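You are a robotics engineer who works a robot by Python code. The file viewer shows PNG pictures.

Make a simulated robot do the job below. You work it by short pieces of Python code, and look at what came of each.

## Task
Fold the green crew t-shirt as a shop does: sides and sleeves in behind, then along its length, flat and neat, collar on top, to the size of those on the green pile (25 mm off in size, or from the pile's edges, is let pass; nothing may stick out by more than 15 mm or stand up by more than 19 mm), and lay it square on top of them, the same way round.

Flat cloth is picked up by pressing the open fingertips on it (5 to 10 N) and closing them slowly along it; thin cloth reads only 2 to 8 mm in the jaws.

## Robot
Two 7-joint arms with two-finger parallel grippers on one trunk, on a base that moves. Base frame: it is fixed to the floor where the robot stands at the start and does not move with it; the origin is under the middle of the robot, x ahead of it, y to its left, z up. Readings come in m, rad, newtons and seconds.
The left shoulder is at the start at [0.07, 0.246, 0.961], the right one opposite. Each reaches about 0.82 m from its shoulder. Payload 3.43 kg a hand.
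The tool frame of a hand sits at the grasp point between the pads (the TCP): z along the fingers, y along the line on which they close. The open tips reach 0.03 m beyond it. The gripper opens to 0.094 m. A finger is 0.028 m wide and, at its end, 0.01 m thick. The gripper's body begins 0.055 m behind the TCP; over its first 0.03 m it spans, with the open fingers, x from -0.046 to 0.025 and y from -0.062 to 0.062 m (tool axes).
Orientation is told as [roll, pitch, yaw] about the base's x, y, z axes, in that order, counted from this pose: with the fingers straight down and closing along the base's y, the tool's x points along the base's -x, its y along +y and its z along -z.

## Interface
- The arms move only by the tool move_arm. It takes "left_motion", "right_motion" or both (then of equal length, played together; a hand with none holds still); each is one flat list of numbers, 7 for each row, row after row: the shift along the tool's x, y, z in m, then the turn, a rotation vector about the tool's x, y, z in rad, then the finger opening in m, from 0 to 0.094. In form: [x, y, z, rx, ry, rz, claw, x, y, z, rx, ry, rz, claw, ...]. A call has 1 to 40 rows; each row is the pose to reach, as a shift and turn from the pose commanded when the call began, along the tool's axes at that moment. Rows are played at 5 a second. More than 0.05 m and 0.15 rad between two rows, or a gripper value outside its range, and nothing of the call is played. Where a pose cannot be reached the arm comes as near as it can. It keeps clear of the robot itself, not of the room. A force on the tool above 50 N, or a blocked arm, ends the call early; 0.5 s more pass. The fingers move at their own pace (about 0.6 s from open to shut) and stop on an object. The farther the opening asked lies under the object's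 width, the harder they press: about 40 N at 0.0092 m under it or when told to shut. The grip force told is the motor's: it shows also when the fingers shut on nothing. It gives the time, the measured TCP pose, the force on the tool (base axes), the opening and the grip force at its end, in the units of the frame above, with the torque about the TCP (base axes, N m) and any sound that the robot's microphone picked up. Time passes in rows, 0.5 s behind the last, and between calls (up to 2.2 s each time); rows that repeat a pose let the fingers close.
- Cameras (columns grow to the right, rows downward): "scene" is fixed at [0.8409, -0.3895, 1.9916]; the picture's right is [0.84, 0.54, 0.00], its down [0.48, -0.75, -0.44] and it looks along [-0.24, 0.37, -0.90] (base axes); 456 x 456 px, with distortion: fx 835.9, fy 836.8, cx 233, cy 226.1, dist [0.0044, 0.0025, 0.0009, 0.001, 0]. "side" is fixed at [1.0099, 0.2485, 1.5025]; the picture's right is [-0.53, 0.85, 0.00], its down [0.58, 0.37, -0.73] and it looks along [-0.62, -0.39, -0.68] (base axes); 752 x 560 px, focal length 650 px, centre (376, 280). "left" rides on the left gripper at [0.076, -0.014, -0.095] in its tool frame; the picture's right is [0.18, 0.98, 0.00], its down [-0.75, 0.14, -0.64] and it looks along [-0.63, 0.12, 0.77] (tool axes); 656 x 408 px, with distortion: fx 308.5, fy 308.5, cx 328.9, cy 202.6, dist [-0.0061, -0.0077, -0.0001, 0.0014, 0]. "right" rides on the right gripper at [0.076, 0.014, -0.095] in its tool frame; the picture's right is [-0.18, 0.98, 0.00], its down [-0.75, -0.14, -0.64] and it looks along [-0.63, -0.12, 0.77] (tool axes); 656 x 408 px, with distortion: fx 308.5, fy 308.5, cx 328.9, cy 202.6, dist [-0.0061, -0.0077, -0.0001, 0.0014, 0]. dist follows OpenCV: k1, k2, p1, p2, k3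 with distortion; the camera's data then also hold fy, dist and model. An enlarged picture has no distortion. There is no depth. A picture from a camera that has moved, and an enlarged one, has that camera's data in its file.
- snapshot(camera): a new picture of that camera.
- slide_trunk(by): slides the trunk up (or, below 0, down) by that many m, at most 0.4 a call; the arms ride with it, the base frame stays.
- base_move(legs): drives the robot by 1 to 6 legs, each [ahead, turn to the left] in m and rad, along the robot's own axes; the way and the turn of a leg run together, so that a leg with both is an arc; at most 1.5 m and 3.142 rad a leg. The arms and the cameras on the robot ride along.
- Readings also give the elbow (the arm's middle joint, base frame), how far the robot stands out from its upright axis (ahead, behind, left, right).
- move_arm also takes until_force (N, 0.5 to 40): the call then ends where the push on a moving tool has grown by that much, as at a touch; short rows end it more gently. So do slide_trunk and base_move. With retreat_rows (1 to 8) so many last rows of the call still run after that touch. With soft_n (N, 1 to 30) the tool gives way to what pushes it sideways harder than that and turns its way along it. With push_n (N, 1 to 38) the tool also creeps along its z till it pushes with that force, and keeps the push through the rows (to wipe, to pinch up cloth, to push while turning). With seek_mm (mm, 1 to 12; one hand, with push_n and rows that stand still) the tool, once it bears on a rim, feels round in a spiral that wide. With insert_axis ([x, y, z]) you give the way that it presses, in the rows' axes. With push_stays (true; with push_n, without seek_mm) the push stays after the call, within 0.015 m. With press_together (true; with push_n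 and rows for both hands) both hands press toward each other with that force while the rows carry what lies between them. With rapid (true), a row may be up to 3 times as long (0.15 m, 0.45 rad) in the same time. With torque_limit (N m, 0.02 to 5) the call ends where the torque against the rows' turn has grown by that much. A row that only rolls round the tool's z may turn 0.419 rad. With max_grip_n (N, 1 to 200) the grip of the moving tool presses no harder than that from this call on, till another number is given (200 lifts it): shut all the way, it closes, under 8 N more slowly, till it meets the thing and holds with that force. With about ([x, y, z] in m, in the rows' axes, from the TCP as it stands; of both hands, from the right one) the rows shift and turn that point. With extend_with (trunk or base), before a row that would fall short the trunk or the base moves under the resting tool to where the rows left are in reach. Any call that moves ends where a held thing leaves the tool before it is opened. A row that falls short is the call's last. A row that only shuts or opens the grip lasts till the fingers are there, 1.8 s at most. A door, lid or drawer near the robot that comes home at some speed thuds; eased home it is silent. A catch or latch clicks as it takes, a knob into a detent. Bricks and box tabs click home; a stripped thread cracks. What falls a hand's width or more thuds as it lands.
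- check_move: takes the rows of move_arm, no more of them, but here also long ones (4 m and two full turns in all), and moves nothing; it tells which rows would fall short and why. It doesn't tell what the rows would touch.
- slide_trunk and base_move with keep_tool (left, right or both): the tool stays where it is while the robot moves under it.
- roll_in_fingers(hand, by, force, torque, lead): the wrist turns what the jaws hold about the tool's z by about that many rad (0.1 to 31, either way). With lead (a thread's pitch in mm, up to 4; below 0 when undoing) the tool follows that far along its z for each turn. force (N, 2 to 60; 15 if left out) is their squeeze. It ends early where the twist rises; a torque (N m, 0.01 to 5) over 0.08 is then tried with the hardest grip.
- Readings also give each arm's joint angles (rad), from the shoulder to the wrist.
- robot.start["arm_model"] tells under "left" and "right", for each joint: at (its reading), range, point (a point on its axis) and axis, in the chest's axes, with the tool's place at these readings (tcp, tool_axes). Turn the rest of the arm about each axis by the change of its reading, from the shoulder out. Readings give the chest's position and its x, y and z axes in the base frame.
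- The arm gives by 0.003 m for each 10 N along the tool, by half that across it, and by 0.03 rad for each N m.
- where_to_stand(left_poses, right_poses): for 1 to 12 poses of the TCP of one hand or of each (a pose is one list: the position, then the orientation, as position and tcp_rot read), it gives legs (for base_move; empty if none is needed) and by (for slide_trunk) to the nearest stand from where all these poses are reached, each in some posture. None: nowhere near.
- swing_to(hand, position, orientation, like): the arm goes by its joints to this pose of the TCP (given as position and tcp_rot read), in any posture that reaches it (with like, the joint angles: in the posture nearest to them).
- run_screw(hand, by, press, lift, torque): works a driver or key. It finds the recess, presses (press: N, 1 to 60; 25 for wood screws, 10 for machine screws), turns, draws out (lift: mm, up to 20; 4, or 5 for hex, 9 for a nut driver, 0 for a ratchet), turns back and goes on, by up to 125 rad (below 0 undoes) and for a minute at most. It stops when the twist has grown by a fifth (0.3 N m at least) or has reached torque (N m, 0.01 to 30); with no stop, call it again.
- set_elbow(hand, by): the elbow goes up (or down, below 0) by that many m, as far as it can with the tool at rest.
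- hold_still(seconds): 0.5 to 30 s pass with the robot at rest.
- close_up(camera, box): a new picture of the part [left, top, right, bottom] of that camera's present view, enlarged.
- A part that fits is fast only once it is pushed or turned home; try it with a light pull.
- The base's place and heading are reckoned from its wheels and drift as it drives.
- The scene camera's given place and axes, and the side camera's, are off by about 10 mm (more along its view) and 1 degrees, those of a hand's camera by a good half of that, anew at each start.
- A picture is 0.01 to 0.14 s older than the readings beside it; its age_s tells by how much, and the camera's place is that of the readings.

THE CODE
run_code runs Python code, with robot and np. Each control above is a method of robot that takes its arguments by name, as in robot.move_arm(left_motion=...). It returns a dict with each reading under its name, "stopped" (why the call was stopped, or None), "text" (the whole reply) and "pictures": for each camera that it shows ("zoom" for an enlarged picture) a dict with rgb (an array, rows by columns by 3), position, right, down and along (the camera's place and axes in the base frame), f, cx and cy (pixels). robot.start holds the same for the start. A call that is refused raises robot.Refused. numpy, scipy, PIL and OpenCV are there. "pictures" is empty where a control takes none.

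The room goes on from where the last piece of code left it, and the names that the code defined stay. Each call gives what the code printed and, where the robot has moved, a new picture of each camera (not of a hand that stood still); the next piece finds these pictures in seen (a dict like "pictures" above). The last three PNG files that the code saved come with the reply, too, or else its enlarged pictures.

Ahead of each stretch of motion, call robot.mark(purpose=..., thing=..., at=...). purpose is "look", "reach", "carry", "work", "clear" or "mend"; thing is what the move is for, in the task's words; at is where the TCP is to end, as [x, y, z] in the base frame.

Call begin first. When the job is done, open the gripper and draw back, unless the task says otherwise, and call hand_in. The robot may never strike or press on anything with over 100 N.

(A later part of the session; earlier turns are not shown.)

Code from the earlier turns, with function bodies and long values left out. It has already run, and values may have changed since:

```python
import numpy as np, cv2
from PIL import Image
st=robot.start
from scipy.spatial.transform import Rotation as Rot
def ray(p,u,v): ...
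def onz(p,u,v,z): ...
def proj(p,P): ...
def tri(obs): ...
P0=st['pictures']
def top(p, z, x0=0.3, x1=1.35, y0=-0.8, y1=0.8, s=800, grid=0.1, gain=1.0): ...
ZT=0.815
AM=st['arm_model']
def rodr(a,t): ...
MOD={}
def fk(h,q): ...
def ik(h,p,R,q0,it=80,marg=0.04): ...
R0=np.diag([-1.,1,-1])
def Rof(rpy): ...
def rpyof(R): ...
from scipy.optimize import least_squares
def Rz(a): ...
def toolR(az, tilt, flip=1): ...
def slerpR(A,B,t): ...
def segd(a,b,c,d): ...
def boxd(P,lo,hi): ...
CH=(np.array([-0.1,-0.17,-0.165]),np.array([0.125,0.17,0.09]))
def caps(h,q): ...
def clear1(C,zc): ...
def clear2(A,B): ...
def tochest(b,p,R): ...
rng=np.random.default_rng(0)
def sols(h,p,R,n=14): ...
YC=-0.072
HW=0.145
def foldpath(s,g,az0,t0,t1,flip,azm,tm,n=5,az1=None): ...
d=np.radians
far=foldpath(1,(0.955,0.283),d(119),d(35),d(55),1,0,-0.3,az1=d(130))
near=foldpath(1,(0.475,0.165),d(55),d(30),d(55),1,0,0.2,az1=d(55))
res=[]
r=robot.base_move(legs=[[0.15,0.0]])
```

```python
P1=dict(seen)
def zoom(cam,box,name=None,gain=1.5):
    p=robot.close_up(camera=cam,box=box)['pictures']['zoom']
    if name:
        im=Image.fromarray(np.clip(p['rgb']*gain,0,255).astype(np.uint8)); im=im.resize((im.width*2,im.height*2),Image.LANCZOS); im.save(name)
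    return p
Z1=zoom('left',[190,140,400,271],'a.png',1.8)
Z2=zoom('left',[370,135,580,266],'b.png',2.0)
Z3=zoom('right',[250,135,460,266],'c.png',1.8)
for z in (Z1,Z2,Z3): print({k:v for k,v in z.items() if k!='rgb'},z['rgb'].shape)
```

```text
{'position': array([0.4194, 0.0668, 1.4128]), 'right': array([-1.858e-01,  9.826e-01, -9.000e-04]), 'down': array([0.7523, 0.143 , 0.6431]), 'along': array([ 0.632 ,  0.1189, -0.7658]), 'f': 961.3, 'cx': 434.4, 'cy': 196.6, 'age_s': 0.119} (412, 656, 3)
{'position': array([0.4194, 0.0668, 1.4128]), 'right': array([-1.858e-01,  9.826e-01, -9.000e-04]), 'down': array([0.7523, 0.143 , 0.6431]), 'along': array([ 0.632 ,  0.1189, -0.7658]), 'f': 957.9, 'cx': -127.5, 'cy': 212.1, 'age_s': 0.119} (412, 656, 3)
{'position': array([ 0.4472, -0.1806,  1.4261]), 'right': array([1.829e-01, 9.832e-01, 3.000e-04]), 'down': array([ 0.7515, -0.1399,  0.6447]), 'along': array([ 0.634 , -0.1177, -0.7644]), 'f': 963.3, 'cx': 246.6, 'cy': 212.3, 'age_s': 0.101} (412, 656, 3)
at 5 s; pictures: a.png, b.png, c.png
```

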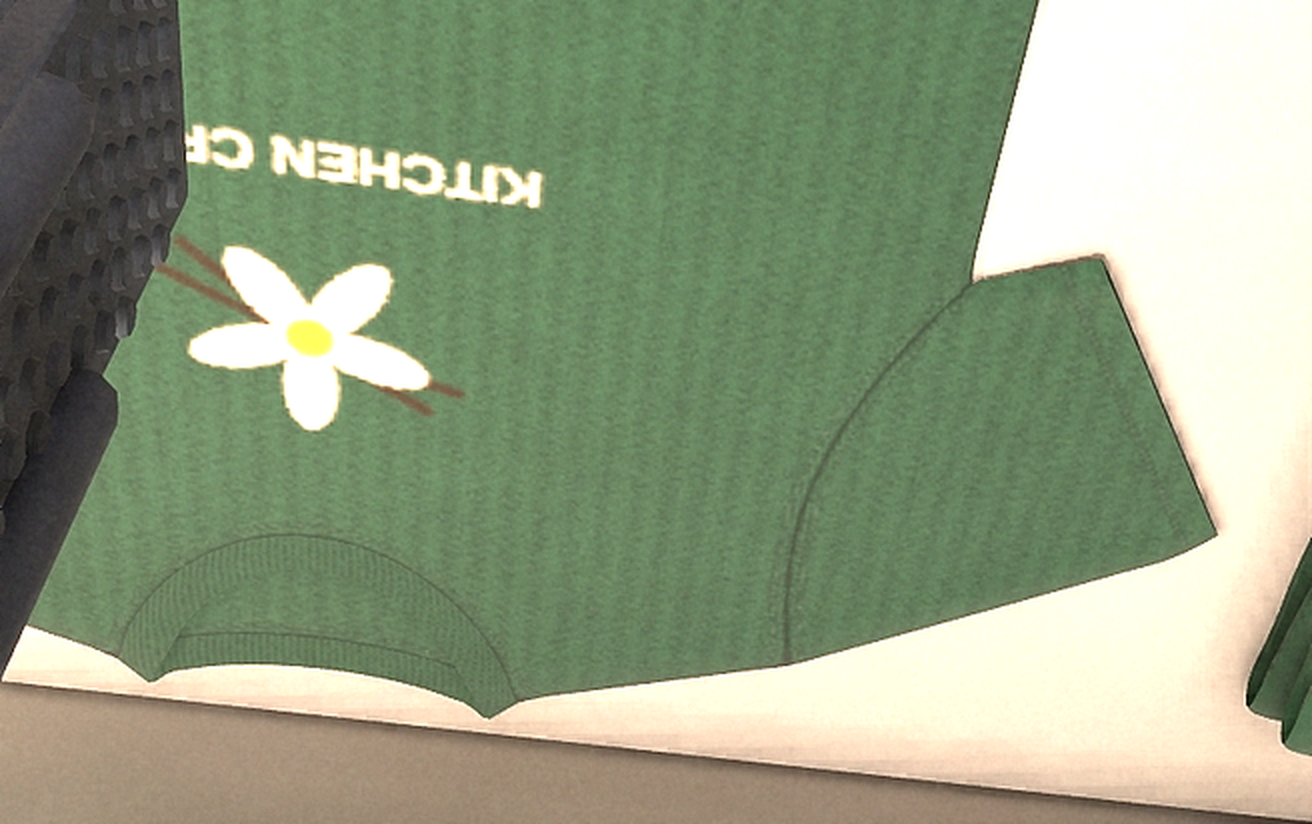

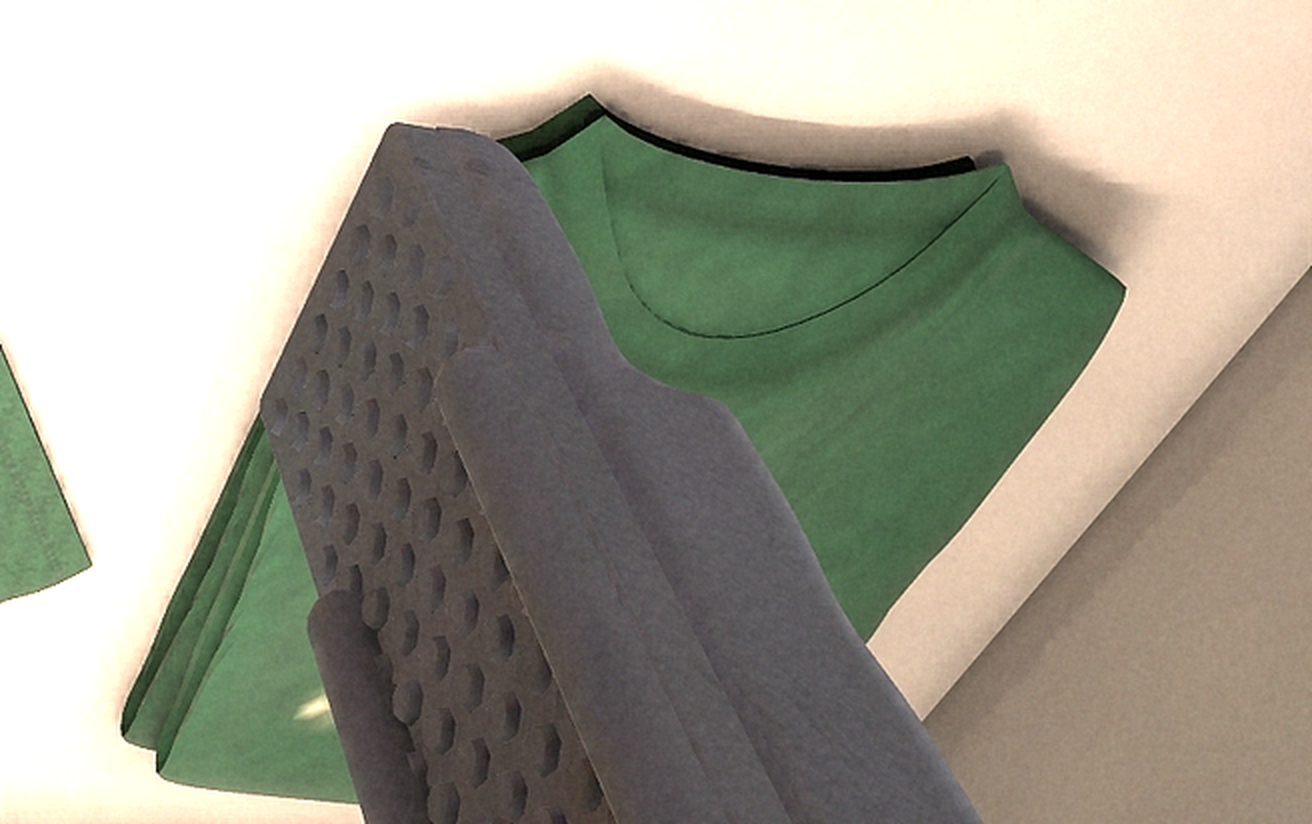

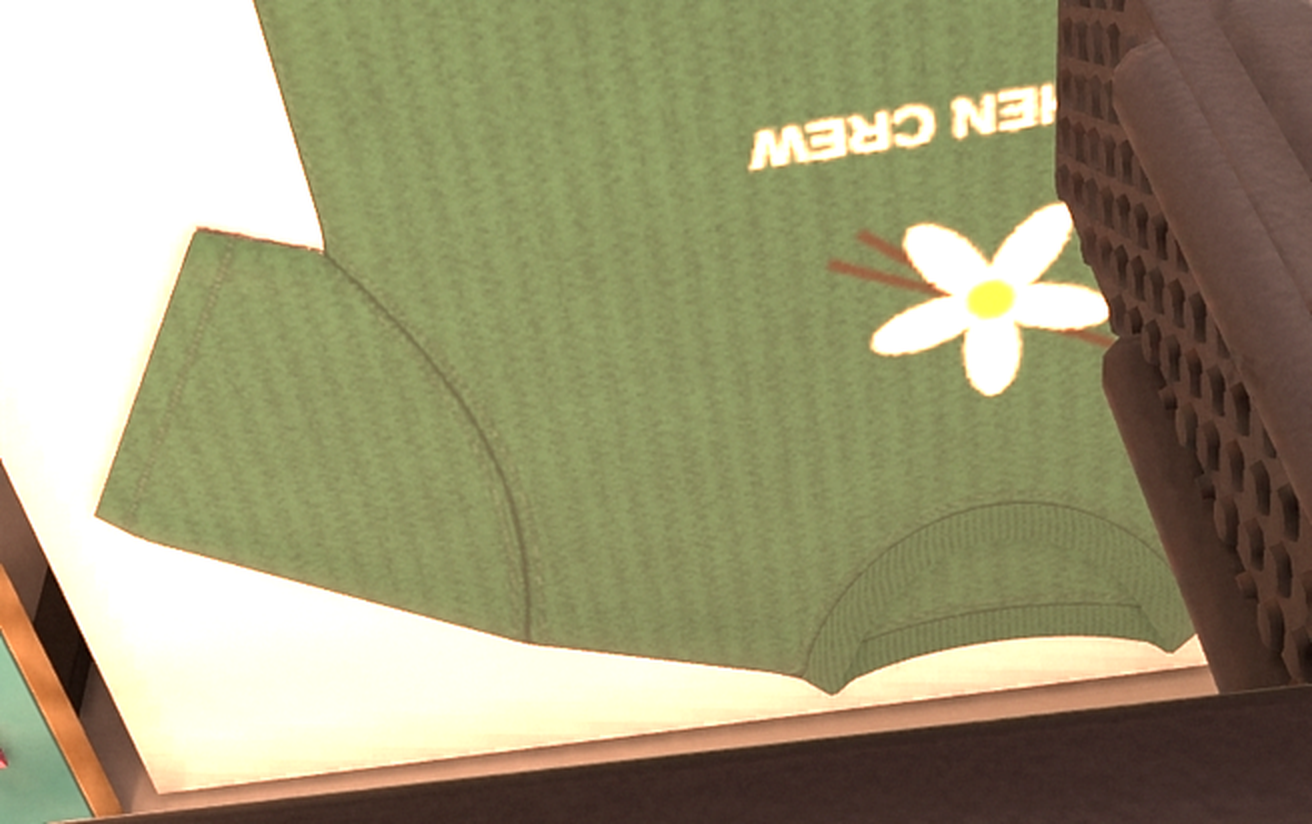

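```python
top(P1['left'],ZT,x0=0.4,x1=1.25,y0=-0.55,y1=0.8,s=950,gain=1.6).save('a.png')
top(P1['right'],ZT,x0=0.4,x1=1.25,y0=-0.55,y1=0.8,s=950,gain=1.5).save('b.png')
Z4=zoom('right',[500,55,656,215],'c.png',2.0)
```

```text
at 5 s; pictures: a.png, b.png, c.png
```

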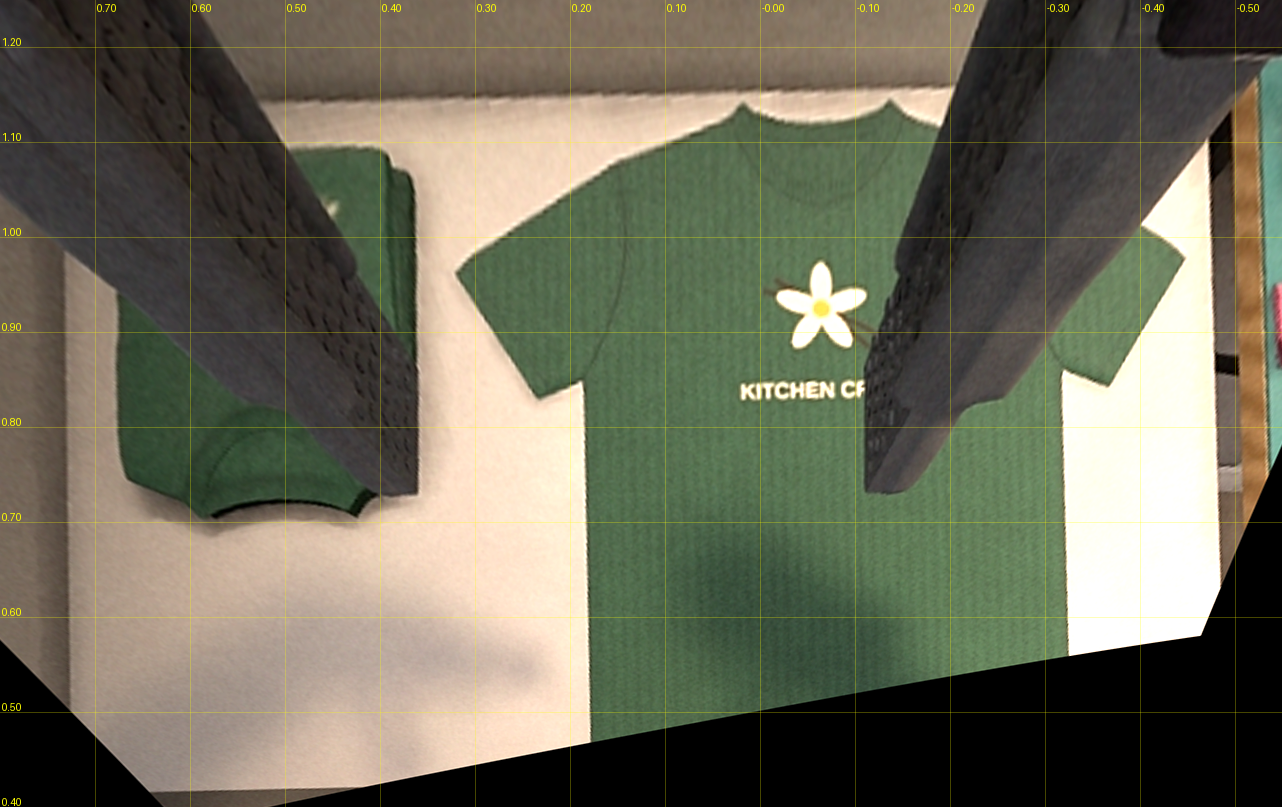

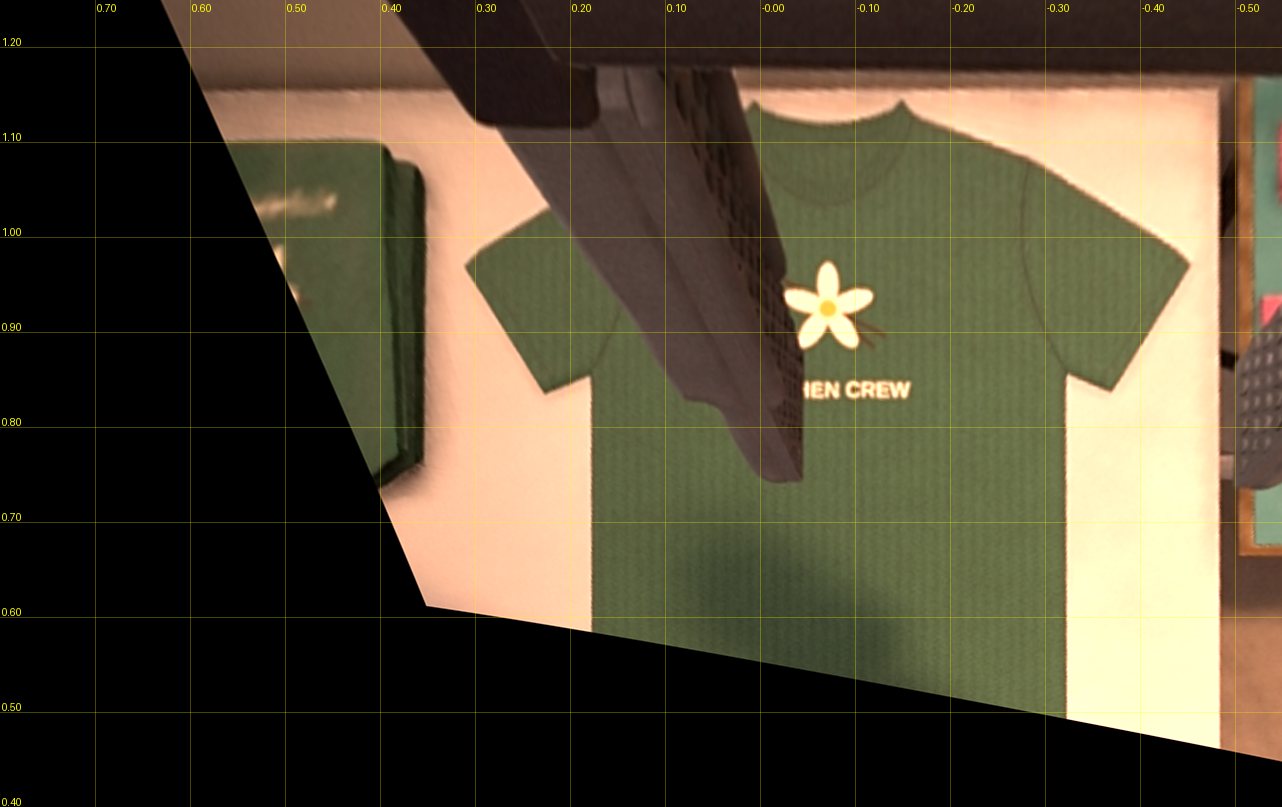

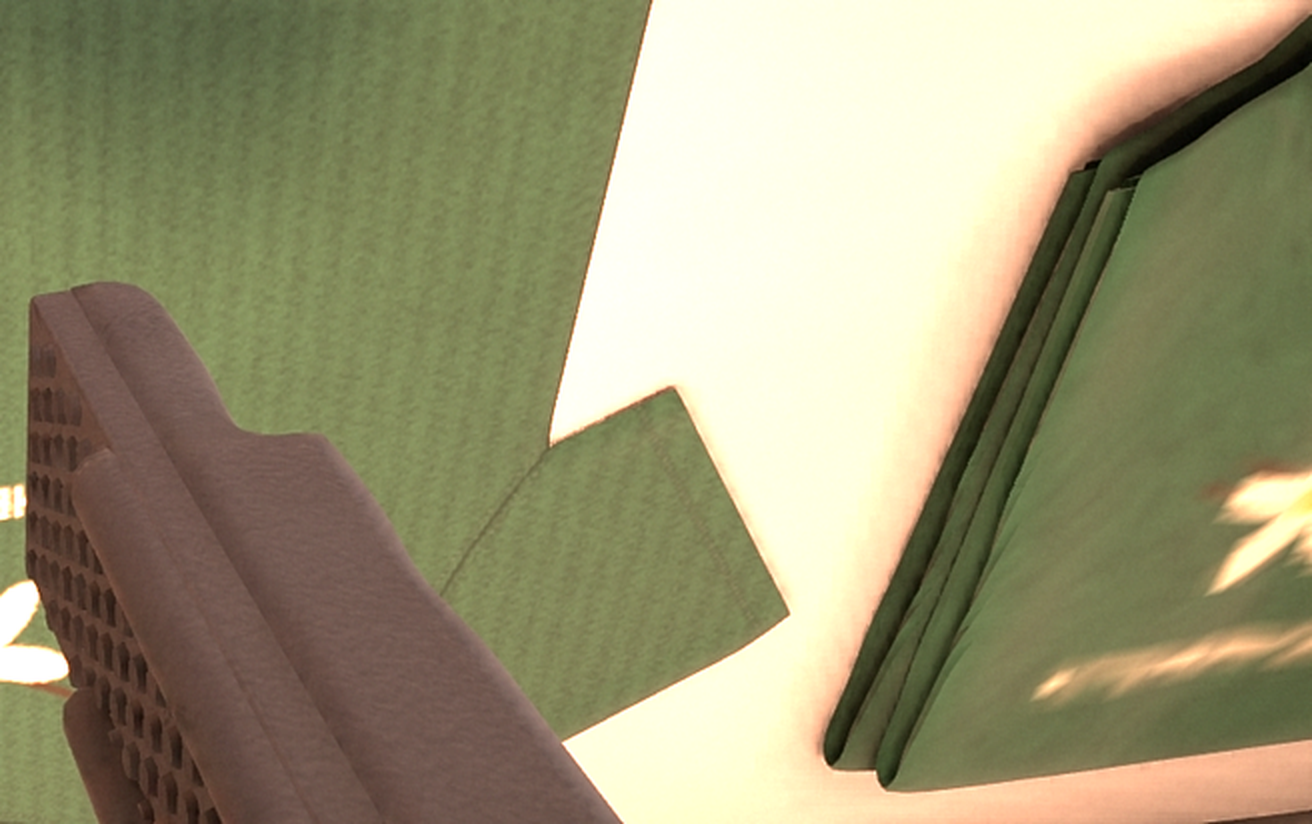

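```python
import datetime
import os;print(os.cpu_count())
CAL={c:np.zeros(6) for c in ['scene','side','left','right']}
def cor(p,c,cal=None):
    v=(cal or CAL)[c];M=np.stack([p['right'],p['down'],p['along']],1);U,_,Vt=np.linalg.svd(M);M=U@Vt
    q=dict(p);q['position']=np.array(p['position'])+M@v[:3];M2=M@Rot.from_rotvec(v[3:]).as_matrix()
    q['right'],q['down'],q['along']=M2.T;return q
def h2(u,v):return ((u+.5)/2-.5,(v+.5)/2-.5)
OBS=[]
def add(p,c,D,two=False,s=0.7):
    for k,uv in D.items(): OBS.append((p,c,k,h2(*uv) if two else uv,s))
add(Z1,'left',dict(apL=(972,282),slL=(1104,256),stL=(1217,535),ssL=(788,664),ntL=(490,718),ntR=(152,682),fl=(310,338)),True,1.2)
add(Z3,'right',dict(apR=(325,253),slR=(197,229),stR=(95,516),ssR=(529,642),ntR=(834,694),ntL=(1172,653),fl=(991,299),tFR=(158,794)),True,1.2)
add(Z4,'right',dict(apL=(549,447),slL=(675,386),stL=(790,613)),True,1.2)
add(P0['scene'],'scene',dict(hL=(405,329),hR=(34,851),apL=(869,568),slL=(870,507),fl=(808,899)),True)
add(P0['side'],'side',dict(hL=(574,384),hR=(270,255),tNR=(195,224),apR=(52,454),slR=(40,424)),False,1.)
add(P0['left'],'left',dict(hL=(769,216),hR=(17,101),apL=(671,562),slL=(715,558)),True)
add(P0['right'],'right',dict(hL=(1252,45),hR=(499,188),tNR=(295,222),slL=(1143,469),stL=(1186,539)),True)
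add(P1['left'],'left',dict(slR=(101,145),stR=(82,187)),False,1.)
names=sorted({o[2] for o in OBS})
def initpts():
    return np.array([np.mean([onz(o[0],*o[3],0.815)[:2] for o in OBS if o[2]==n],0) for n in names])
CAMT={'left':(np.array([0.076,-0.014,-0.095]),),'right':(np.array([0.076,0.014,-0.095]),)}
def toolpose(r,h): return np.array(r[h+'_position']),Rof(r[h+'_tcp_rot'])
FING=[('left',-1,h2(434,236)),('left',1,h2(866,309)),('right',-1,h2(427,289)),('right',1,h2(840,222))]
def BA(zprior=(0.815,0.02)):
    cams=list(CAL)
    def unpack(x): return {c:x[6*i:6*i+6] for i,c in enumerate(cams)},x[24],x[25],x[26:].reshape(-1,2)
    def f(x):
        cal,z,a,P=unpack(x);r=[]
        for p,c,k,uv,s in OBS:
            u,v=proj(cor(p,c,cal),np.r_[P[names.index(k)],z]);r+=[(u-uv[0])/s,(v-uv[1])/s]
        for c,sg,uv in FING:
            t,R=toolpose(st,c);u,v=proj(cor(P0[c],c,cal),t+R@np.array([a,sg*0.047,0.03]));r+=[(u-uv[0])/3,(v-uv[1])/3]
        for c in cams:
            k=1 if c in('scene','side') else 0.55
            r+=list(cal[c][:3]/(0.008*k))+list(cal[c][3:]/(0.012*k))
        r+=[(z-zprior[0])/zprior[1],(a-0.012)/0.003]
        return np.array(r,float)
    s=least_squares(f,np.r_[np.zeros(24),0.815,0.012,initpts().ravel()],x_scale=0.01)
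    cal,z,a,P=unpack(s.x);print('cost',s.cost,len(s.fun),'z',z,'a',a,'sd z',np.sqrt(np.linalg.inv(s.jac.T@s.jac)[24,24]))
    for c in cams:print(c,cal[c].round(4))
    print({n:p.round(4).tolist() for n,p in zip(names,P)})
    print(s.fun[:2*len(OBS)+8].round(1))
    return cal,z,dict(zip(names,P))
cal,zf,PT=BA();CAL.update(cal)
Zs=zoom('scene',[380,40,456,200],'a.png',1.8)
```

```text
2
cost 17.37517585047559 112 z 0.8211804796802642 a 0.012731750999103357 sd z 0.0022327804127469705
scene [ 0.0017  0.0011 -0.0046  0.0038  0.0086  0.01  ]
side [-0.0034  0.0015  0.0112 -0.0005 -0.0038  0.0084]
left [ 0.0031 -0.0025  0.0037 -0.005  -0.0032  0.0022]
right [ 0.0049  0.002  -0.0007  0.001   0.0097 -0.0134]
{'apL': [0.8474, 0.188], 'apR': [0.8574, -0.3108], 'fl': [0.9208, -0.0598], 'hL': [0.4352, 0.1776], 'hR': [0.4449, -0.3161], 'ntL': [1.1379, 0.0214], 'ntR': [1.1406, -0.1326], 'slL': [0.8266, 0.2339], 'slR': [0.8384, -0.3569], 'ssL': [1.0746, 0.1526], 'ssR': [1.0825, -0.2673], 'stL': [0.9591, 0.32], 'stR': [0.974, -0.4387], 'tFR': [1.1587, -0.4636], 'tNR': [0.4438, -0.4746]}
[ 0.   0.3 -0.5  0.5  0.4 -0.4  0.   0.  -0.1  0.3  0.1  0.   1.  -0.4
  0.3  0.3 -0.5  0.3 -0.1 -0.4  0.  -0.  -0.1 -0.   0.  -0.3 -0.2 -0.6
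 -0.  -0.  -0.1 -0.  -0.3  0.6 -0.6  0.5 -0.2 -0.1  0.3 -0.4 -0.3 -0.7
  0.   0.1  0.2  1.   0.   0.  -0.9  1.2  0.3 -0.9 -0.1 -0.6  0.5  0.4
 -0.1  0.2 -0.4 -0.4 -0.7  0.7 -0.7 -1.1  0.1  0.   0.1 -0.2  0.1  0.4
  1.8 -1.2  0.5 -0.   0.4 -0.2 -0.   1.   0.6  0.   0.  -0.4  0.   0.
 -0.2  0.4]
at 5 s; pictures: a.png
```

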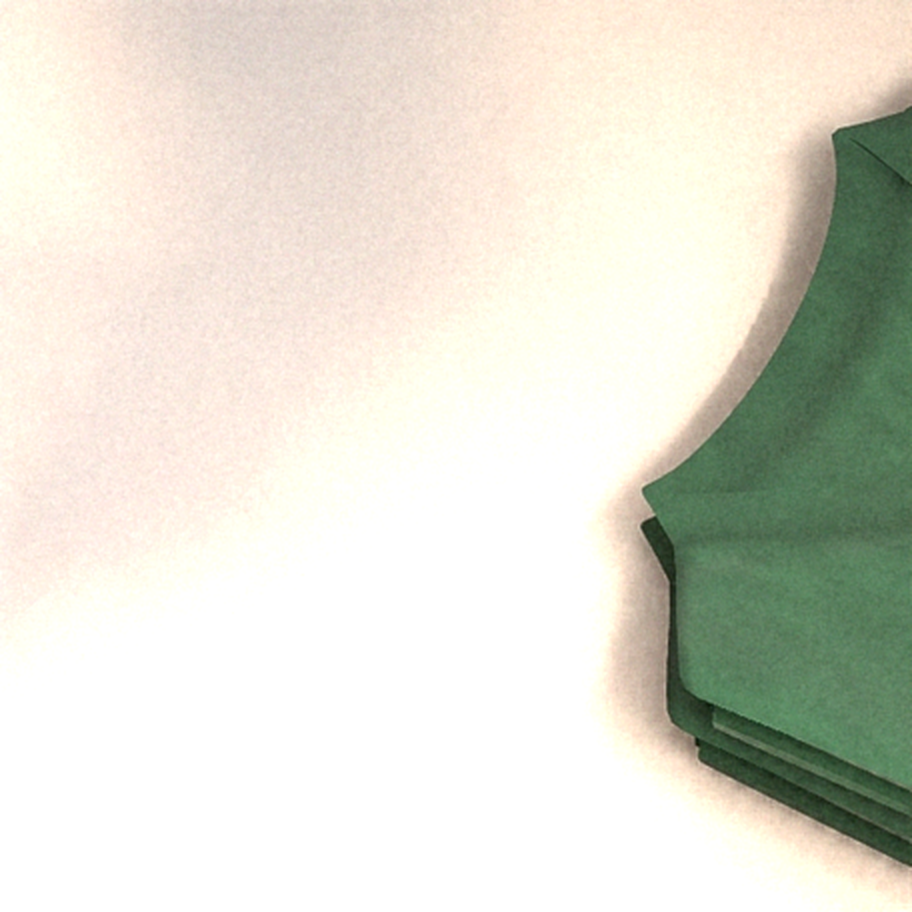

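```python
ZT=0.820
cs,c2,c4=cor(Zs,'scene'),cor(Z2,'left'),cor(Z4,'right')
nr=tri([(cs,*h2(643,489)),(c2,*h2(604,113))]);nl=tri([(cs,*h2(834,132)),(c2,*h2(1003,166))]);print('neck R',nr,'neck L',nl)
print('neck R lower',tri([(cs,*h2(641,524)),(c2,*h2(589,94))]))
print('sh R',tri([(cs,*h2(682,682)),(c4,*h2(1143,172))]))
print('hem R top',tri([(cs,*h2(714,726)),(c4,*h2(1108,191))]),'hem R low',tri([(cs,*h2(699,758)),(c4,*h2(1070,173))]))
print('far R top',tri([(c2,*h2(160,772)),(c4,*h2(882,785))]),'low',tri([(c2,*h2(122,735)),(c4,*h2(828,762))]))
for z in [0.84,0.85,0.86]:
    print(z,[onz(c2,*h2(*uv),z).round(3) for uv in [(1127,288),(1090,360),(945,548),(870,640),(350,803)]])
    print(z,[onz(c4,*h2(*uv),z).round(3) for uv in [(1143,172),(1000,520),(890,790),(1305,740)]])
```

```text
neck R (array([0.70380727, 0.42100015, 0.83711462]), [0.0002, 0.0002]) neck L (array([0.69621641, 0.56432158, 0.84075947]), [0.0007, 0.0007])
neck R lower (array([0.70653265, 0.42297543, 0.81889591]), [0.0006, 0.0006])
sh R (array([0.74359294, 0.35673138, 0.85396742]), [0.0003, 0.0003])
hem R top (array([0.75602713, 0.35822429, 0.84072273]), [0.0006, 0.0006]) hem R low (array([0.75575943, 0.35812369, 0.82200684]), [0.0002, 0.0002])
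far R top (array([1.05319501, 0.37667331, 0.84905671]), [0.0005, 0.0005]) low (array([1.04957508, 0.36014455, 0.83274345]), [0.0007, 0.0007])
0.84 [array([0.736, 0.642, 0.84 ]), array([0.769, 0.65 , 0.84 ]), array([0.868, 0.653, 0.84 ]), array([0.924, 0.653, 0.84 ]), array([1.069, 0.476, 0.84 ])]
0.84 [array([0.751, 0.369, 0.84 ]), array([0.905, 0.379, 0.84 ]), array([1.066, 0.39 , 0.84 ]), array([1.065, 0.578, 0.84 ])]
0.85 [array([0.73 , 0.632, 0.85 ]), array([0.763, 0.64 , 0.85 ]), array([0.86 , 0.643, 0.85 ]), array([0.915, 0.643, 0.85 ]), array([1.058, 0.469, 0.85 ])]
0.85 [array([0.746, 0.36 , 0.85 ]), array([0.898, 0.37 , 0.85 ]), array([1.056, 0.38 , 0.85 ]), array([1.054, 0.565, 0.85 ])]
0.86 [array([0.725, 0.622, 0.86 ]), array([0.756, 0.629, 0.86 ]), array([0.853, 0.633, 0.86 ]), array([0.906, 0.633, 0.86 ]), array([1.047, 0.462, 0.86 ])]
0.86 [array([0.741, 0.351, 0.86 ]), array([0.89, 0.36, 0.86]), array([1.045, 0.371, 0.86 ]), array([1.044, 0.552, 0.86 ])]
at 5 s; pictures: none, as the robot has not moved
```

```python
S=r  # last readings
def pose(h,r=None):
    r=r or S; return np.array(r[h+'_position']),Rof(r[h+'_tcp_rot'])
def chest(r=None):
    r=r or S; M=np.array(r['chest axes']).T;U,_,Vt=np.linalg.svd(M);return np.array(r['chest position']),U@Vt
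def rows(p0,Ra,path):
    o=[]
    for p,R,c in path: o+=list(Ra.T@(p-p0))+list(Rot.from_matrix(Ra.T@R).as_rotvec())+[float(c)]
    return [float(x) for x in o]
def Rb(b): return Rz(b[2]),np.array([b[0],b[1],b[3]])
def emul(b,p,R):
    # pose that stands to the present chest as (p,R) stands to the chest at stand b
    pc,Rc=tochest(b,np.array(p),R);c,M=chest();return c+M@pc,M@Rc
def check(L=None,R_=None):
    kw={}
    for h,path in (('left',L),('right',R_)):
        if path: kw[h+'_motion']=rows(*pose(h),[(*emul(b,p,R),0.04) for b,p,R in path])
    return robot.check_move(**kw)['text']
def W(yaw,pitch=0,roll=0):
    # yaw about z; pitch about the hand's own closing axis; roll about its own x
    return Rz(yaw)@Rot.from_euler('y',pitch).as_matrix()@Rot.from_euler('x',roll).as_matrix()@R0
def yc(x): return -0.069+(x-0.44)*0.0186
gN=np.array([0.468,yc(0.468)-0.14,ZT]);gF=np.array([1.080,yc(1.080)-0.14,ZT]);print(gN,gF)
up=np.array([0,0,1.])
def tcp(tip,R): return np.array(tip)-0.03*R[:,2]
for b1 in [(0.32,-0.10,d(-45),1.22),(0.31,-0.08,d(-45),1.20),(0.33,-0.10,d(-40),1.24)]:
  for yawR in [0,d(-180)]:
    RL=W(0.02,d(-8));RR=W(0.02+yawR,d(10)*np.cos(yawR))
    b2=(b1[0],b1[1],0,b1[3])
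    L=[(b1,tcp(gF+0.12*up,RL),RL),(b1,tcp(gF,RL),RL),(b1,np.array([1.02,-0.2,1.1]),W(d(15)))]
    Rr=[(b1,tcp(gN+np.array([0.1,-0.1,0.15]),RR),RR),(b1,tcp(gN,RR),RR),(b1,np.array([0.5,-0.4,1.1]),W(d(15)+yawR))]
    for x,z,ro in [(0.8,1.43,-20),(1.03,1.37,-45),(0.85,1.2,-45),(0.65,1.0,-45),(0.48,0.85,-45)]:
        Ry=Rot.from_euler('y',d(ro)).as_matrix()
        L.append((b2,np.array([x,0.23,z]),Ry@W(d(90))));Rr.append((b2,np.array([x,-0.38,z]),Ry@W(d(90)+yawR)))
    if yawR!=0:
        Rr=[(b1,Rr[0][1]+0.2*up,W(d(-110)))]+Rr;L=L[:1]+L
    print(np.round(b1,2),yawR);print(check(L,Rr))
```

```text
[ 0.468     -0.2084792  0.82     ] [ 1.08     -0.197096  0.82    ]
[ 0.32 -0.1  -0.79  1.22] 0
left hand would fall short: row 7, 8 (row 7: joint 4 at its end (1 is at the shoulder); short by 0.158 m and 0.0 rad; another posture of the arm reaches the last pose; with extend_with the robot looks for a place from which the rows are in reach)
right hand would fall short: row 7, 8 (row 7: joint 4 at its end (1 is at the shoulder); short by 0.173 m and 0.0 rad; the last pose is in reach with the trunk moved by 0.05 m; with extend_with the robot looks for a place from which the rows are in reach)
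[ 0.32 -0.1  -0.79  1.22] -3.141592653589793
left hand would fall short: row 8, 9 (row 8: joint 4 at its end (1 is at the shoulder); short by 0.158 m and 0.0 rad; another posture of the arm reaches the last pose; with extend_with the robot looks for a place from which the rows are in reach)
right hand would fall short: row 2, 3, 4, 5, 6, 8, 9 (row 2: the arm would meet the robot's body; short by 0.075 m and 0.454 rad; the last pose is in reach with the trunk moved by 0.05 m; with extend_with the robot looks for a place from which the rows are in reach)
[ 0.31 -0.08 -0.79  1.2 ] 0
left hand would fall short: row 7, 8 (row 7: joint 4 at its end (1 is at the shoulder); short by 0.15 m and 0.0 rad; the last pose is in reach with the trunk moved by 0.05 m; with extend_with the robot looks for a place from which the rows are in reach)
right hand would fall short: row 7, 8 (row 7: joint 4 at its end (1 is at the shoulder); short by 0.153 m and 0.0 rad; the last pose is in reach with the trunk moved by 0.05 m; with extend_with the robot looks for a place from which the rows are in reach)
[ 0.31 -0.08 -0.79  1.2 ] -3.141592653589793
left hand would fall short: row 8, 9 (row 8: joint 4 at its end (1 is at the shoulder); short by 0.15 m and 0.0 rad; the last pose is in reach with the trunk moved by 0.05 m; with extend_with the robot looks for a place from which the rows are in reach)
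right hand would fall short: row 2, 3, 4, 5, 6, 8, 9 (row 2: the arm would meet the robot's body; short by 0.067 m and 0.401 rad; the last pose is in reach with the trunk moved by 0.05 m; with extend_with the robot looks for a place from which the rows are in reach)
[ 0.33 -0.1  -0.7   1.24] 0
left hand would fall short: row 7, 8 (row 7: joint 4 at its end (1 is at the shoulder); short by 0.173 m and 0.0 rad; another posture of the arm reaches the last pose; with extend_with the robot looks for a place from which the rows are in reach)
right hand would fall short: row 7, 8 (row 7: joint 4 at its end (1 is at the shoulder); short by 0.189 m and 0.0 rad; another posture of the arm reaches the last pose; with extend_with the robot looks for a place from which the rows are in reach)
[ 0.33 -0.1  -0.7   1.24] -3.141592653589793
left hand would fall short: row 8, 9 (row 8: joint 4 at its end (1 is at the shoulder); short by 0.173 m and 0.0 rad; another posture of the arm reaches the last pose; with extend_with the robot looks for a place from which the rows are in reach)
right hand would fall short: row 2, 3, 4, 5, 6, 8, 9 (row 2: the arm would meet the robot's body; short by 0.067 m and 0.401 rad; another posture of the arm reaches the last pose; with extend_with the robot looks for a place from which the rows are in reach)
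at 5 s; pictures: scene, side
```

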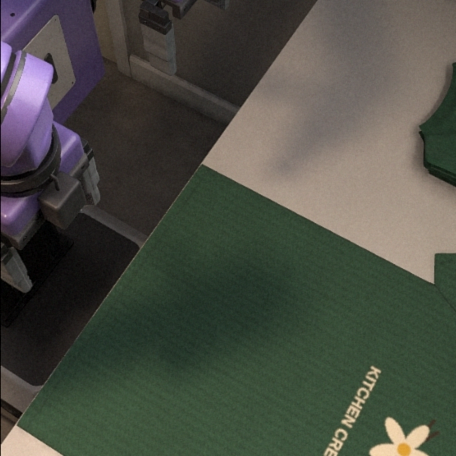

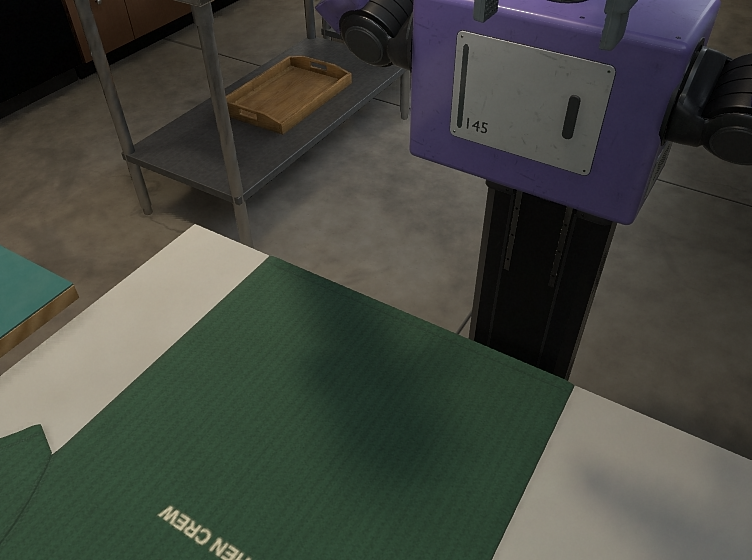

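```python
b1=(0.32,-0.074,d(-47),1.21)
RL=W(0.02,d(-8));RR=W(0.02,d(8))
L=[(b1,tcp(gF+0.12*up,RL),RL),(b1,tcp(gF-0.005*up,RL),RL),(b1,np.array([1.02,-0.2,1.1]),W(d(15)))]
Rr=[(b1,tcp(gN+np.array([0.1,-0.1,0.15]),RR),RR),(b1,tcp(gN-0.005*up,RR),RR),(b1,np.array([0.5,-0.4,1.1]),W(d(15)))]
t=check(L,Rr);print(t)
if 'short' not in t or 'no row' in t.lower():
    robot.mark(purpose="reach",thing="green crew t-shirt",at=[1.08,-0.197,0.85])
    S=robot.slide_trunk(by=0.08)
    S=robot.base_move(legs=[[0.192,float(d(-47))]]);print(S['text'])
```

```text
every row is in reach
time: 9.2
left_position: [0.613, -0.2743, 1.3978]
left_tcp_rot: [0.0, 0.0, -0.818]
left_force: [-0.4, 0.2, 0.1]
left_moment: [-0.03, -0.05, 0.01]
left_opening: 0.094
left_finger_force: 0.1
left_joint angles: [2.707, 0.452, 1.306, 1.504, 1.627, 2.447, -2.997]
left_elbow: [0.699, 0.023, 1.455]
right_position: [0.4297, -0.4823, 1.4101]
right_tcp_rot: [0.002, -0.002, -0.818]
right_force: [-0.7, 0.2, -0.6]
right_moment: [-0.05, -0.09, 0.0]
right_opening: 0.094
right_finger_force: 0.1
right_joint angles: [2.798, 0.649, 1.122, 1.501, 0.468, -2.669, 1.955]
right_elbow: [0.135, -0.468, 1.439]
trunk travel left (down, up): [-0.791, 0.049]
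robot x, y, heading: [0.3172, -0.0739, -0.819]
stands out: [0.43, 0.27, 0.42, 0.48]
chest position: [0.3149, -0.0745, 1.211]
chest axes: [[0.6825, -0.7309, -0.0007], [0.7309, 0.6825, 0.0005], [0.0001, -0.0008, 1.0]]
at 9 s; pictures: scene, right, left, side
```

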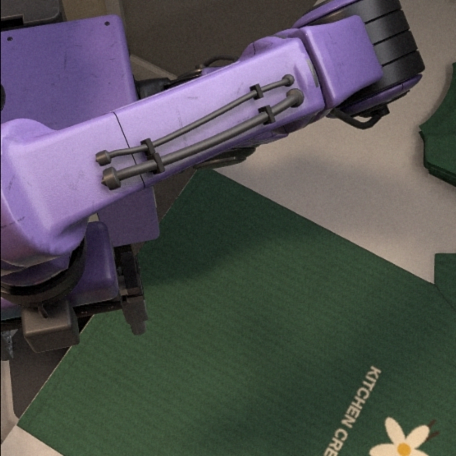

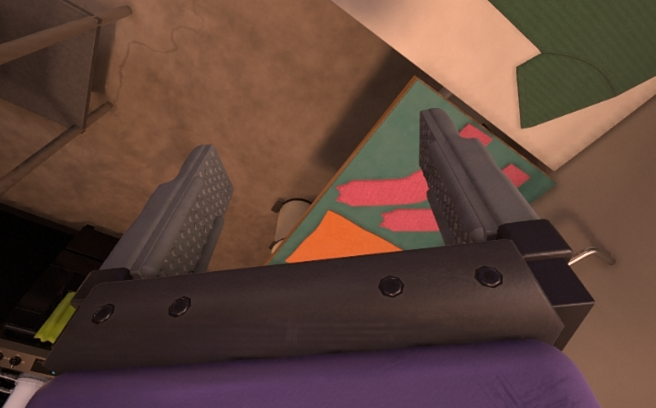

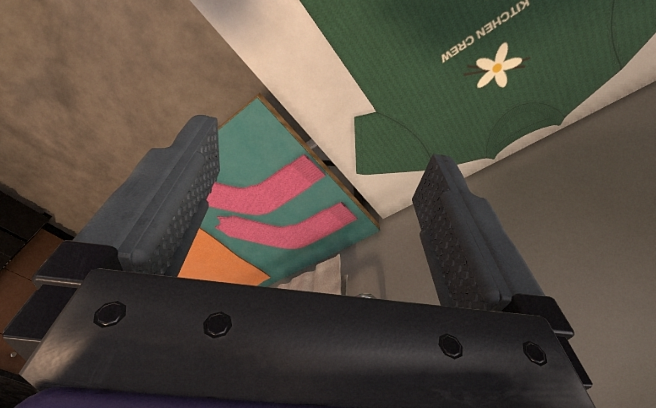

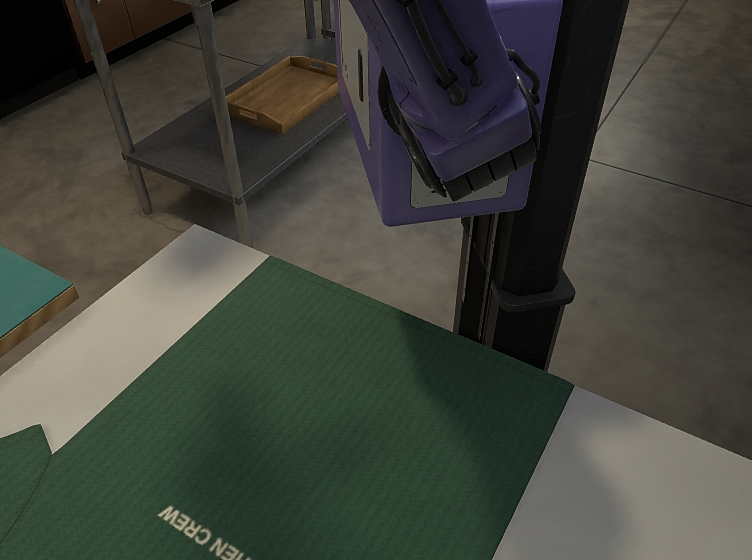

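```python
from scipy.interpolate import CubicSpline,PchipInterpolator
from scipy.spatial.transform import RotationSpline,Slerp
P2=dict(seen)
def curve(keys,ts=None):
    n=len(keys);ts=np.linspace(0,1,n) if ts is None else np.array(ts,float)
    P=np.array([k[0] for k in keys]);C=np.array([k[2] for k in keys])
    fp=PchipInterpolator(ts,P) ;fc=PchipInterpolator(ts,C)
    sl=Slerp(ts,Rot.from_matrix([k[1] for k in keys]))
    return lambda t:(fp(t),sl(float(np.clip(t,0,1))).as_matrix(),float(np.clip(fc(t),0,0.094)))
def sample(fs,step=0.04,rstep=0.13,nmin=1):
    T=np.linspace(0,1,301);ds=np.zeros(300)
    for f in fs.values():
        V=[f(t) for t in T]
        dp=np.array([np.linalg.norm(b[0]-a[0]) for a,b in zip(V,V[1:])])/step
        dr=np.array([Rot.from_matrix(b[1]@a[1].T).magnitude() for a,b in zip(V,V[1:])])/rstep
        ds=np.maximum(ds,np.maximum(dp,dr))
    s=np.r_[0,np.cumsum(ds+1e-6)];n=max(nmin,int(np.ceil(s[-1])))
    if n>3:
        w=np.r_[0.5,np.ones(n-1),0.5]
    else: w=np.ones(n)
    u=np.cumsum(w)/w.sum()*s[-1];ts=np.interp(u,s,T)
    return {h:[f(t) for t in ts] for h,f in fs.items()}
CLAW={'left':0.094,'right':0.094};CMD={}
def cmd(h): return CMD.get(h) or pose(h)
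def brief(r):
    print('t',r['time'],'stopped',r['stopped'])
    for h in('left','right'):
        print(h,r[h+'_position'],np.round(np.degrees(r[h+'_tcp_rot']),1),'F',r[h+'_force'],'open',r[h+'_opening'],r[h+'_finger_force'],'elb',r[h+'_elbow'],'q',r[h+'_joint angles'])
    print('base',r['robot x, y, heading'],'chest',r['chest position'],[l for l in r['text'].split('\n') if 'sound' in l or 'heard' in l])
def play(paths,dry=False,force=False,**kw):
    global S
    m={h+'_motion':rows(*cmd(h),p) for h,p in paths.items()}
    n=len(next(iter(paths.values())))
    t=robot.check_move(**m)['text']
    if dry or ('every row is in reach' not in t and not force):
        print(n,'rows:',t);return None
    S=robot.move_arm(**m,**kw)
    for h,p in paths.items():
        CLAW[h]=p[-1][2]
        if S['stopped'] or 'push_n' in kw: CMD.pop(h,None)
        else: CMD[h]=(p[-1][0].copy(),p[-1][1].copy())
    print(n,'rows');brief(S);return S
def go(left=None,right=None,ts=None,step=0.04,rstep=0.13,nmin=1,**kw):
    fs={h:curve([(*cmd(h),CLAW[h])]+[(np.array(p,float),R,c) for p,R,c in k],ts) for h,k in(('left',left),('right',right)) if k}
    return play(sample(fs,step,rstep,nmin),**kw)
for n,uv in dict(ntR=(494,159),ntL=(560,125),stR=(357,174),slR=(354.5,117),fl=(498,66)).items(): print(n,onz(cor(P2['left'],'left'),*uv,ZT).round(4),PT[n].round(4))
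OP=0.046
robot.mark(purpose="reach",thing="green crew t-shirt",at=[1.08,-0.197,0.85])
go(left=[((0.95,-0.22,1.12),W(d(-15),d(-6)),0.06),(tcp(gF+0.05*up,RL),RL,OP)],
   right=[((0.55,-0.35,1.07),W(d(-15),d(4)),0.06),(tcp(gN+0.05*up,RR),RR,OP)],ts=[0,0.6,1])
```

```text
ntR [ 1.1399 -0.1413  0.82  ] [ 1.1406 -0.1326]
ntL [1.1379 0.0138 0.82  ] [1.1379 0.0214]
stR [ 0.9723 -0.4457  0.82  ] [ 0.974  -0.4387]
slR [ 0.8354 -0.3632  0.82  ] [ 0.8384 -0.3569]
fl [ 0.9178 -0.0627  0.82  ] [ 0.9208 -0.0598]
19 rows
t 13.5 stopped None
left [1.0766, -0.1958, 0.8994] [-0.1 -8.   1. ] F [-0.1, -0.7, -0.4] open 0.0458 0.1 elb [0.833, 0.029, 1.211] q [1.651, 0.857, 0.988, 1.018, 1.435, 1.271, -2.529]
right [0.4718, -0.208, 0.8995] [-0.1  8.2  1. ] F [-0.3, -0.2, -0.3] open 0.0467 0.1 elb [0.381, -0.505, 1.189] q [1.532, 0.093, 1.201, 2.154, -1.206, -1.587, 1.7]
base [0.3175, -0.0742, -0.819] chest [0.3152, -0.0738, 1.2111] []
at 13 s; pictures: scene, right, left, side
```

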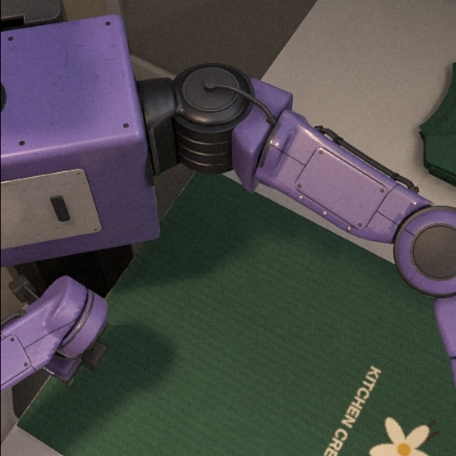

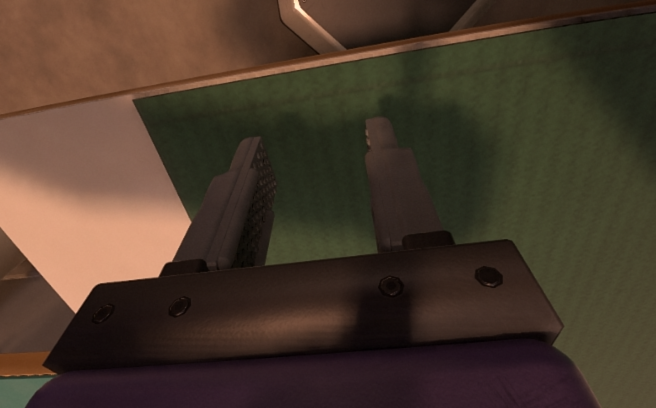

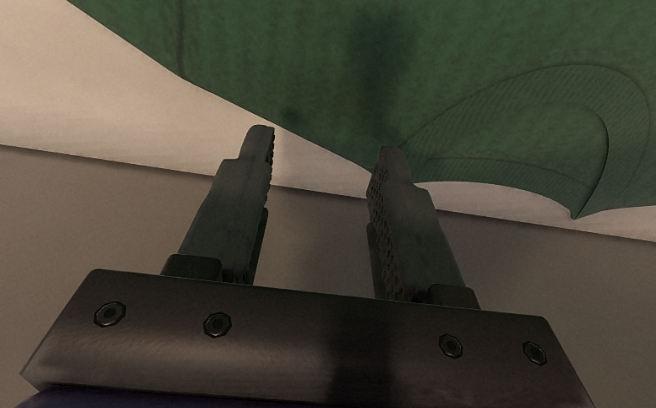

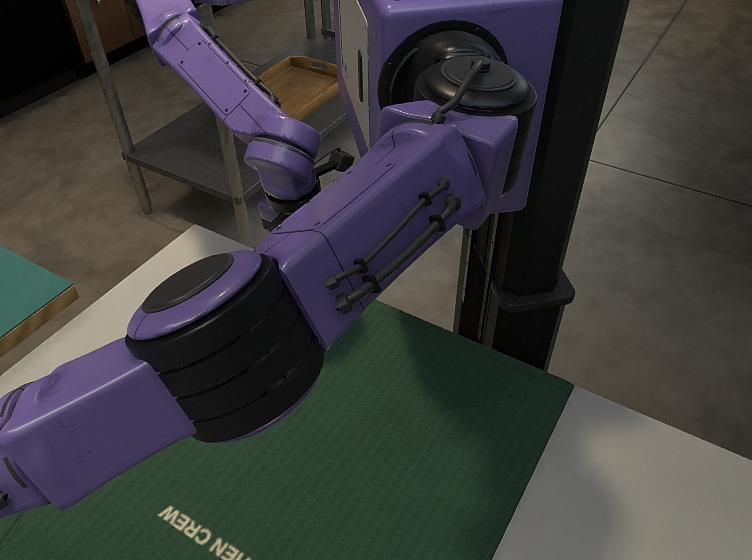

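```python
P3=dict(seen)
add(P2['left'],'left',dict(ntR=(494,159),ntL=(560,125),stR=(357,174),slR=(354.5,117),fl=(498,66),tFR=(384,219)),False,1.2)
add(P2['right'],'right',dict(apR=(541,53),slR=(516,67),stR=(521,129),tFR=(556,172)),False,1.2)
add(P3['right'],'right',dict(hR=(133,98)),False,2.5)
add(P3['left'],'left',dict(ssR=(184,80),ntL=(576,218)),False,2.5)
cal,zf,PT=BA();CAL.update(cal)
print(onz(cor(P3['right'],'right'),133,98,zf),onz(cor(P3['left'],'left'),184,80,zf),onz(cor(P3['left'],'left'),576,218,zf))
top(cor(P3['left'],'left'),zf,x0=0.98,x1=1.2,y0=-0.36,y1=0.06,s=2500,grid=0.02,gain=2).save('a.png')
top(cor(P3['right'],'right'),zf,x0=0.4,x1=0.58,y0=-0.36,y1=0.0,s=2500,grid=0.02,gain=2).save('b.png')
zoom('left',[440,50,656,230],'c.png',2.5);
```

```text
cost 40.23266561899681 138 z 0.8208361769226261 a 0.016963984810185278 sd z 0.001879258834181598
scene [-0.0012 -0.0006 -0.0066  0.003   0.0067  0.0167]
side [-0.0024 -0.001   0.0145  0.0012 -0.0027  0.0137]
left [ 0.005  -0.0055  0.0002 -0.0036 -0.0102  0.0072]
right [ 0.0052  0.0001 -0.0059  0.0042  0.0015 -0.01  ]
{'apL': [0.8434, 0.1839], 'apR': [0.8505, -0.3155], 'fl': [0.9153, -0.0643], 'hL': [0.4312, 0.1765], 'hR': [0.4367, -0.3189], 'ntL': [1.1329, 0.0145], 'ntR': [1.1344, -0.1394], 'slL': [0.8228, 0.2298], 'slR': [0.8311, -0.3618], 'ssL': [1.0701, 0.1468], 'ssR': [1.0764, -0.2739], 'stL': [0.9556, 0.3146], 'stR': [0.9662, -0.4449], 'tFR': [1.1509, -0.4711], 'tNR': [0.4359, -0.4783]}
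[-0.3  0.4 -1.   0.5 -0.2 -0.6  0.   0.  -0.5  0.3 -0.  -0.1  1.2 -0.1
  0.2  0.3 -0.7  0.1 -0.5 -0.6 -0.3  0.5 -0.5  0.2 -0.4  0.3 -0.2 -0.5
 -0.2  0.  -0.1  0.  -0.5  0.7 -0.5  0.6  0.6  0.  -0.2 -0.1 -0.3 -0.8
  0.1  0.  -0.   0.7  0.1  0.2 -0.8  1.  -0.1 -0.5 -0.  -0.8  0.6  0.2
 -0.2  0.3 -0.3 -1.  -0.3  0.6 -0.4 -1.1 -0.4 -0.8 -0.8 -1.8  0.2  0.1
  2.4 -1.3  1.3  0.2  0.6  0.   0.1  1.1  1.  -0.7  0.8 -0.8  0.1  0.
  0.2  0.4 -0.7  0.8  0.3  0.3  0.6  0.2  0.6  0.2  0.9  0.1  0.2 -0.6
  2.7  3.1  0.5 -0.5  0.8  0.2  0.6  0.5 -0.4 -0.5  0.8  0.  -0.8  0.2]
[ 0.43171652 -0.32092575  0.82083618] [ 1.0772026  -0.27470379  0.82083618] [1.13253609 0.01240231 0.82083618]
at 13 s; pictures: a.png, b.png, c.png
```

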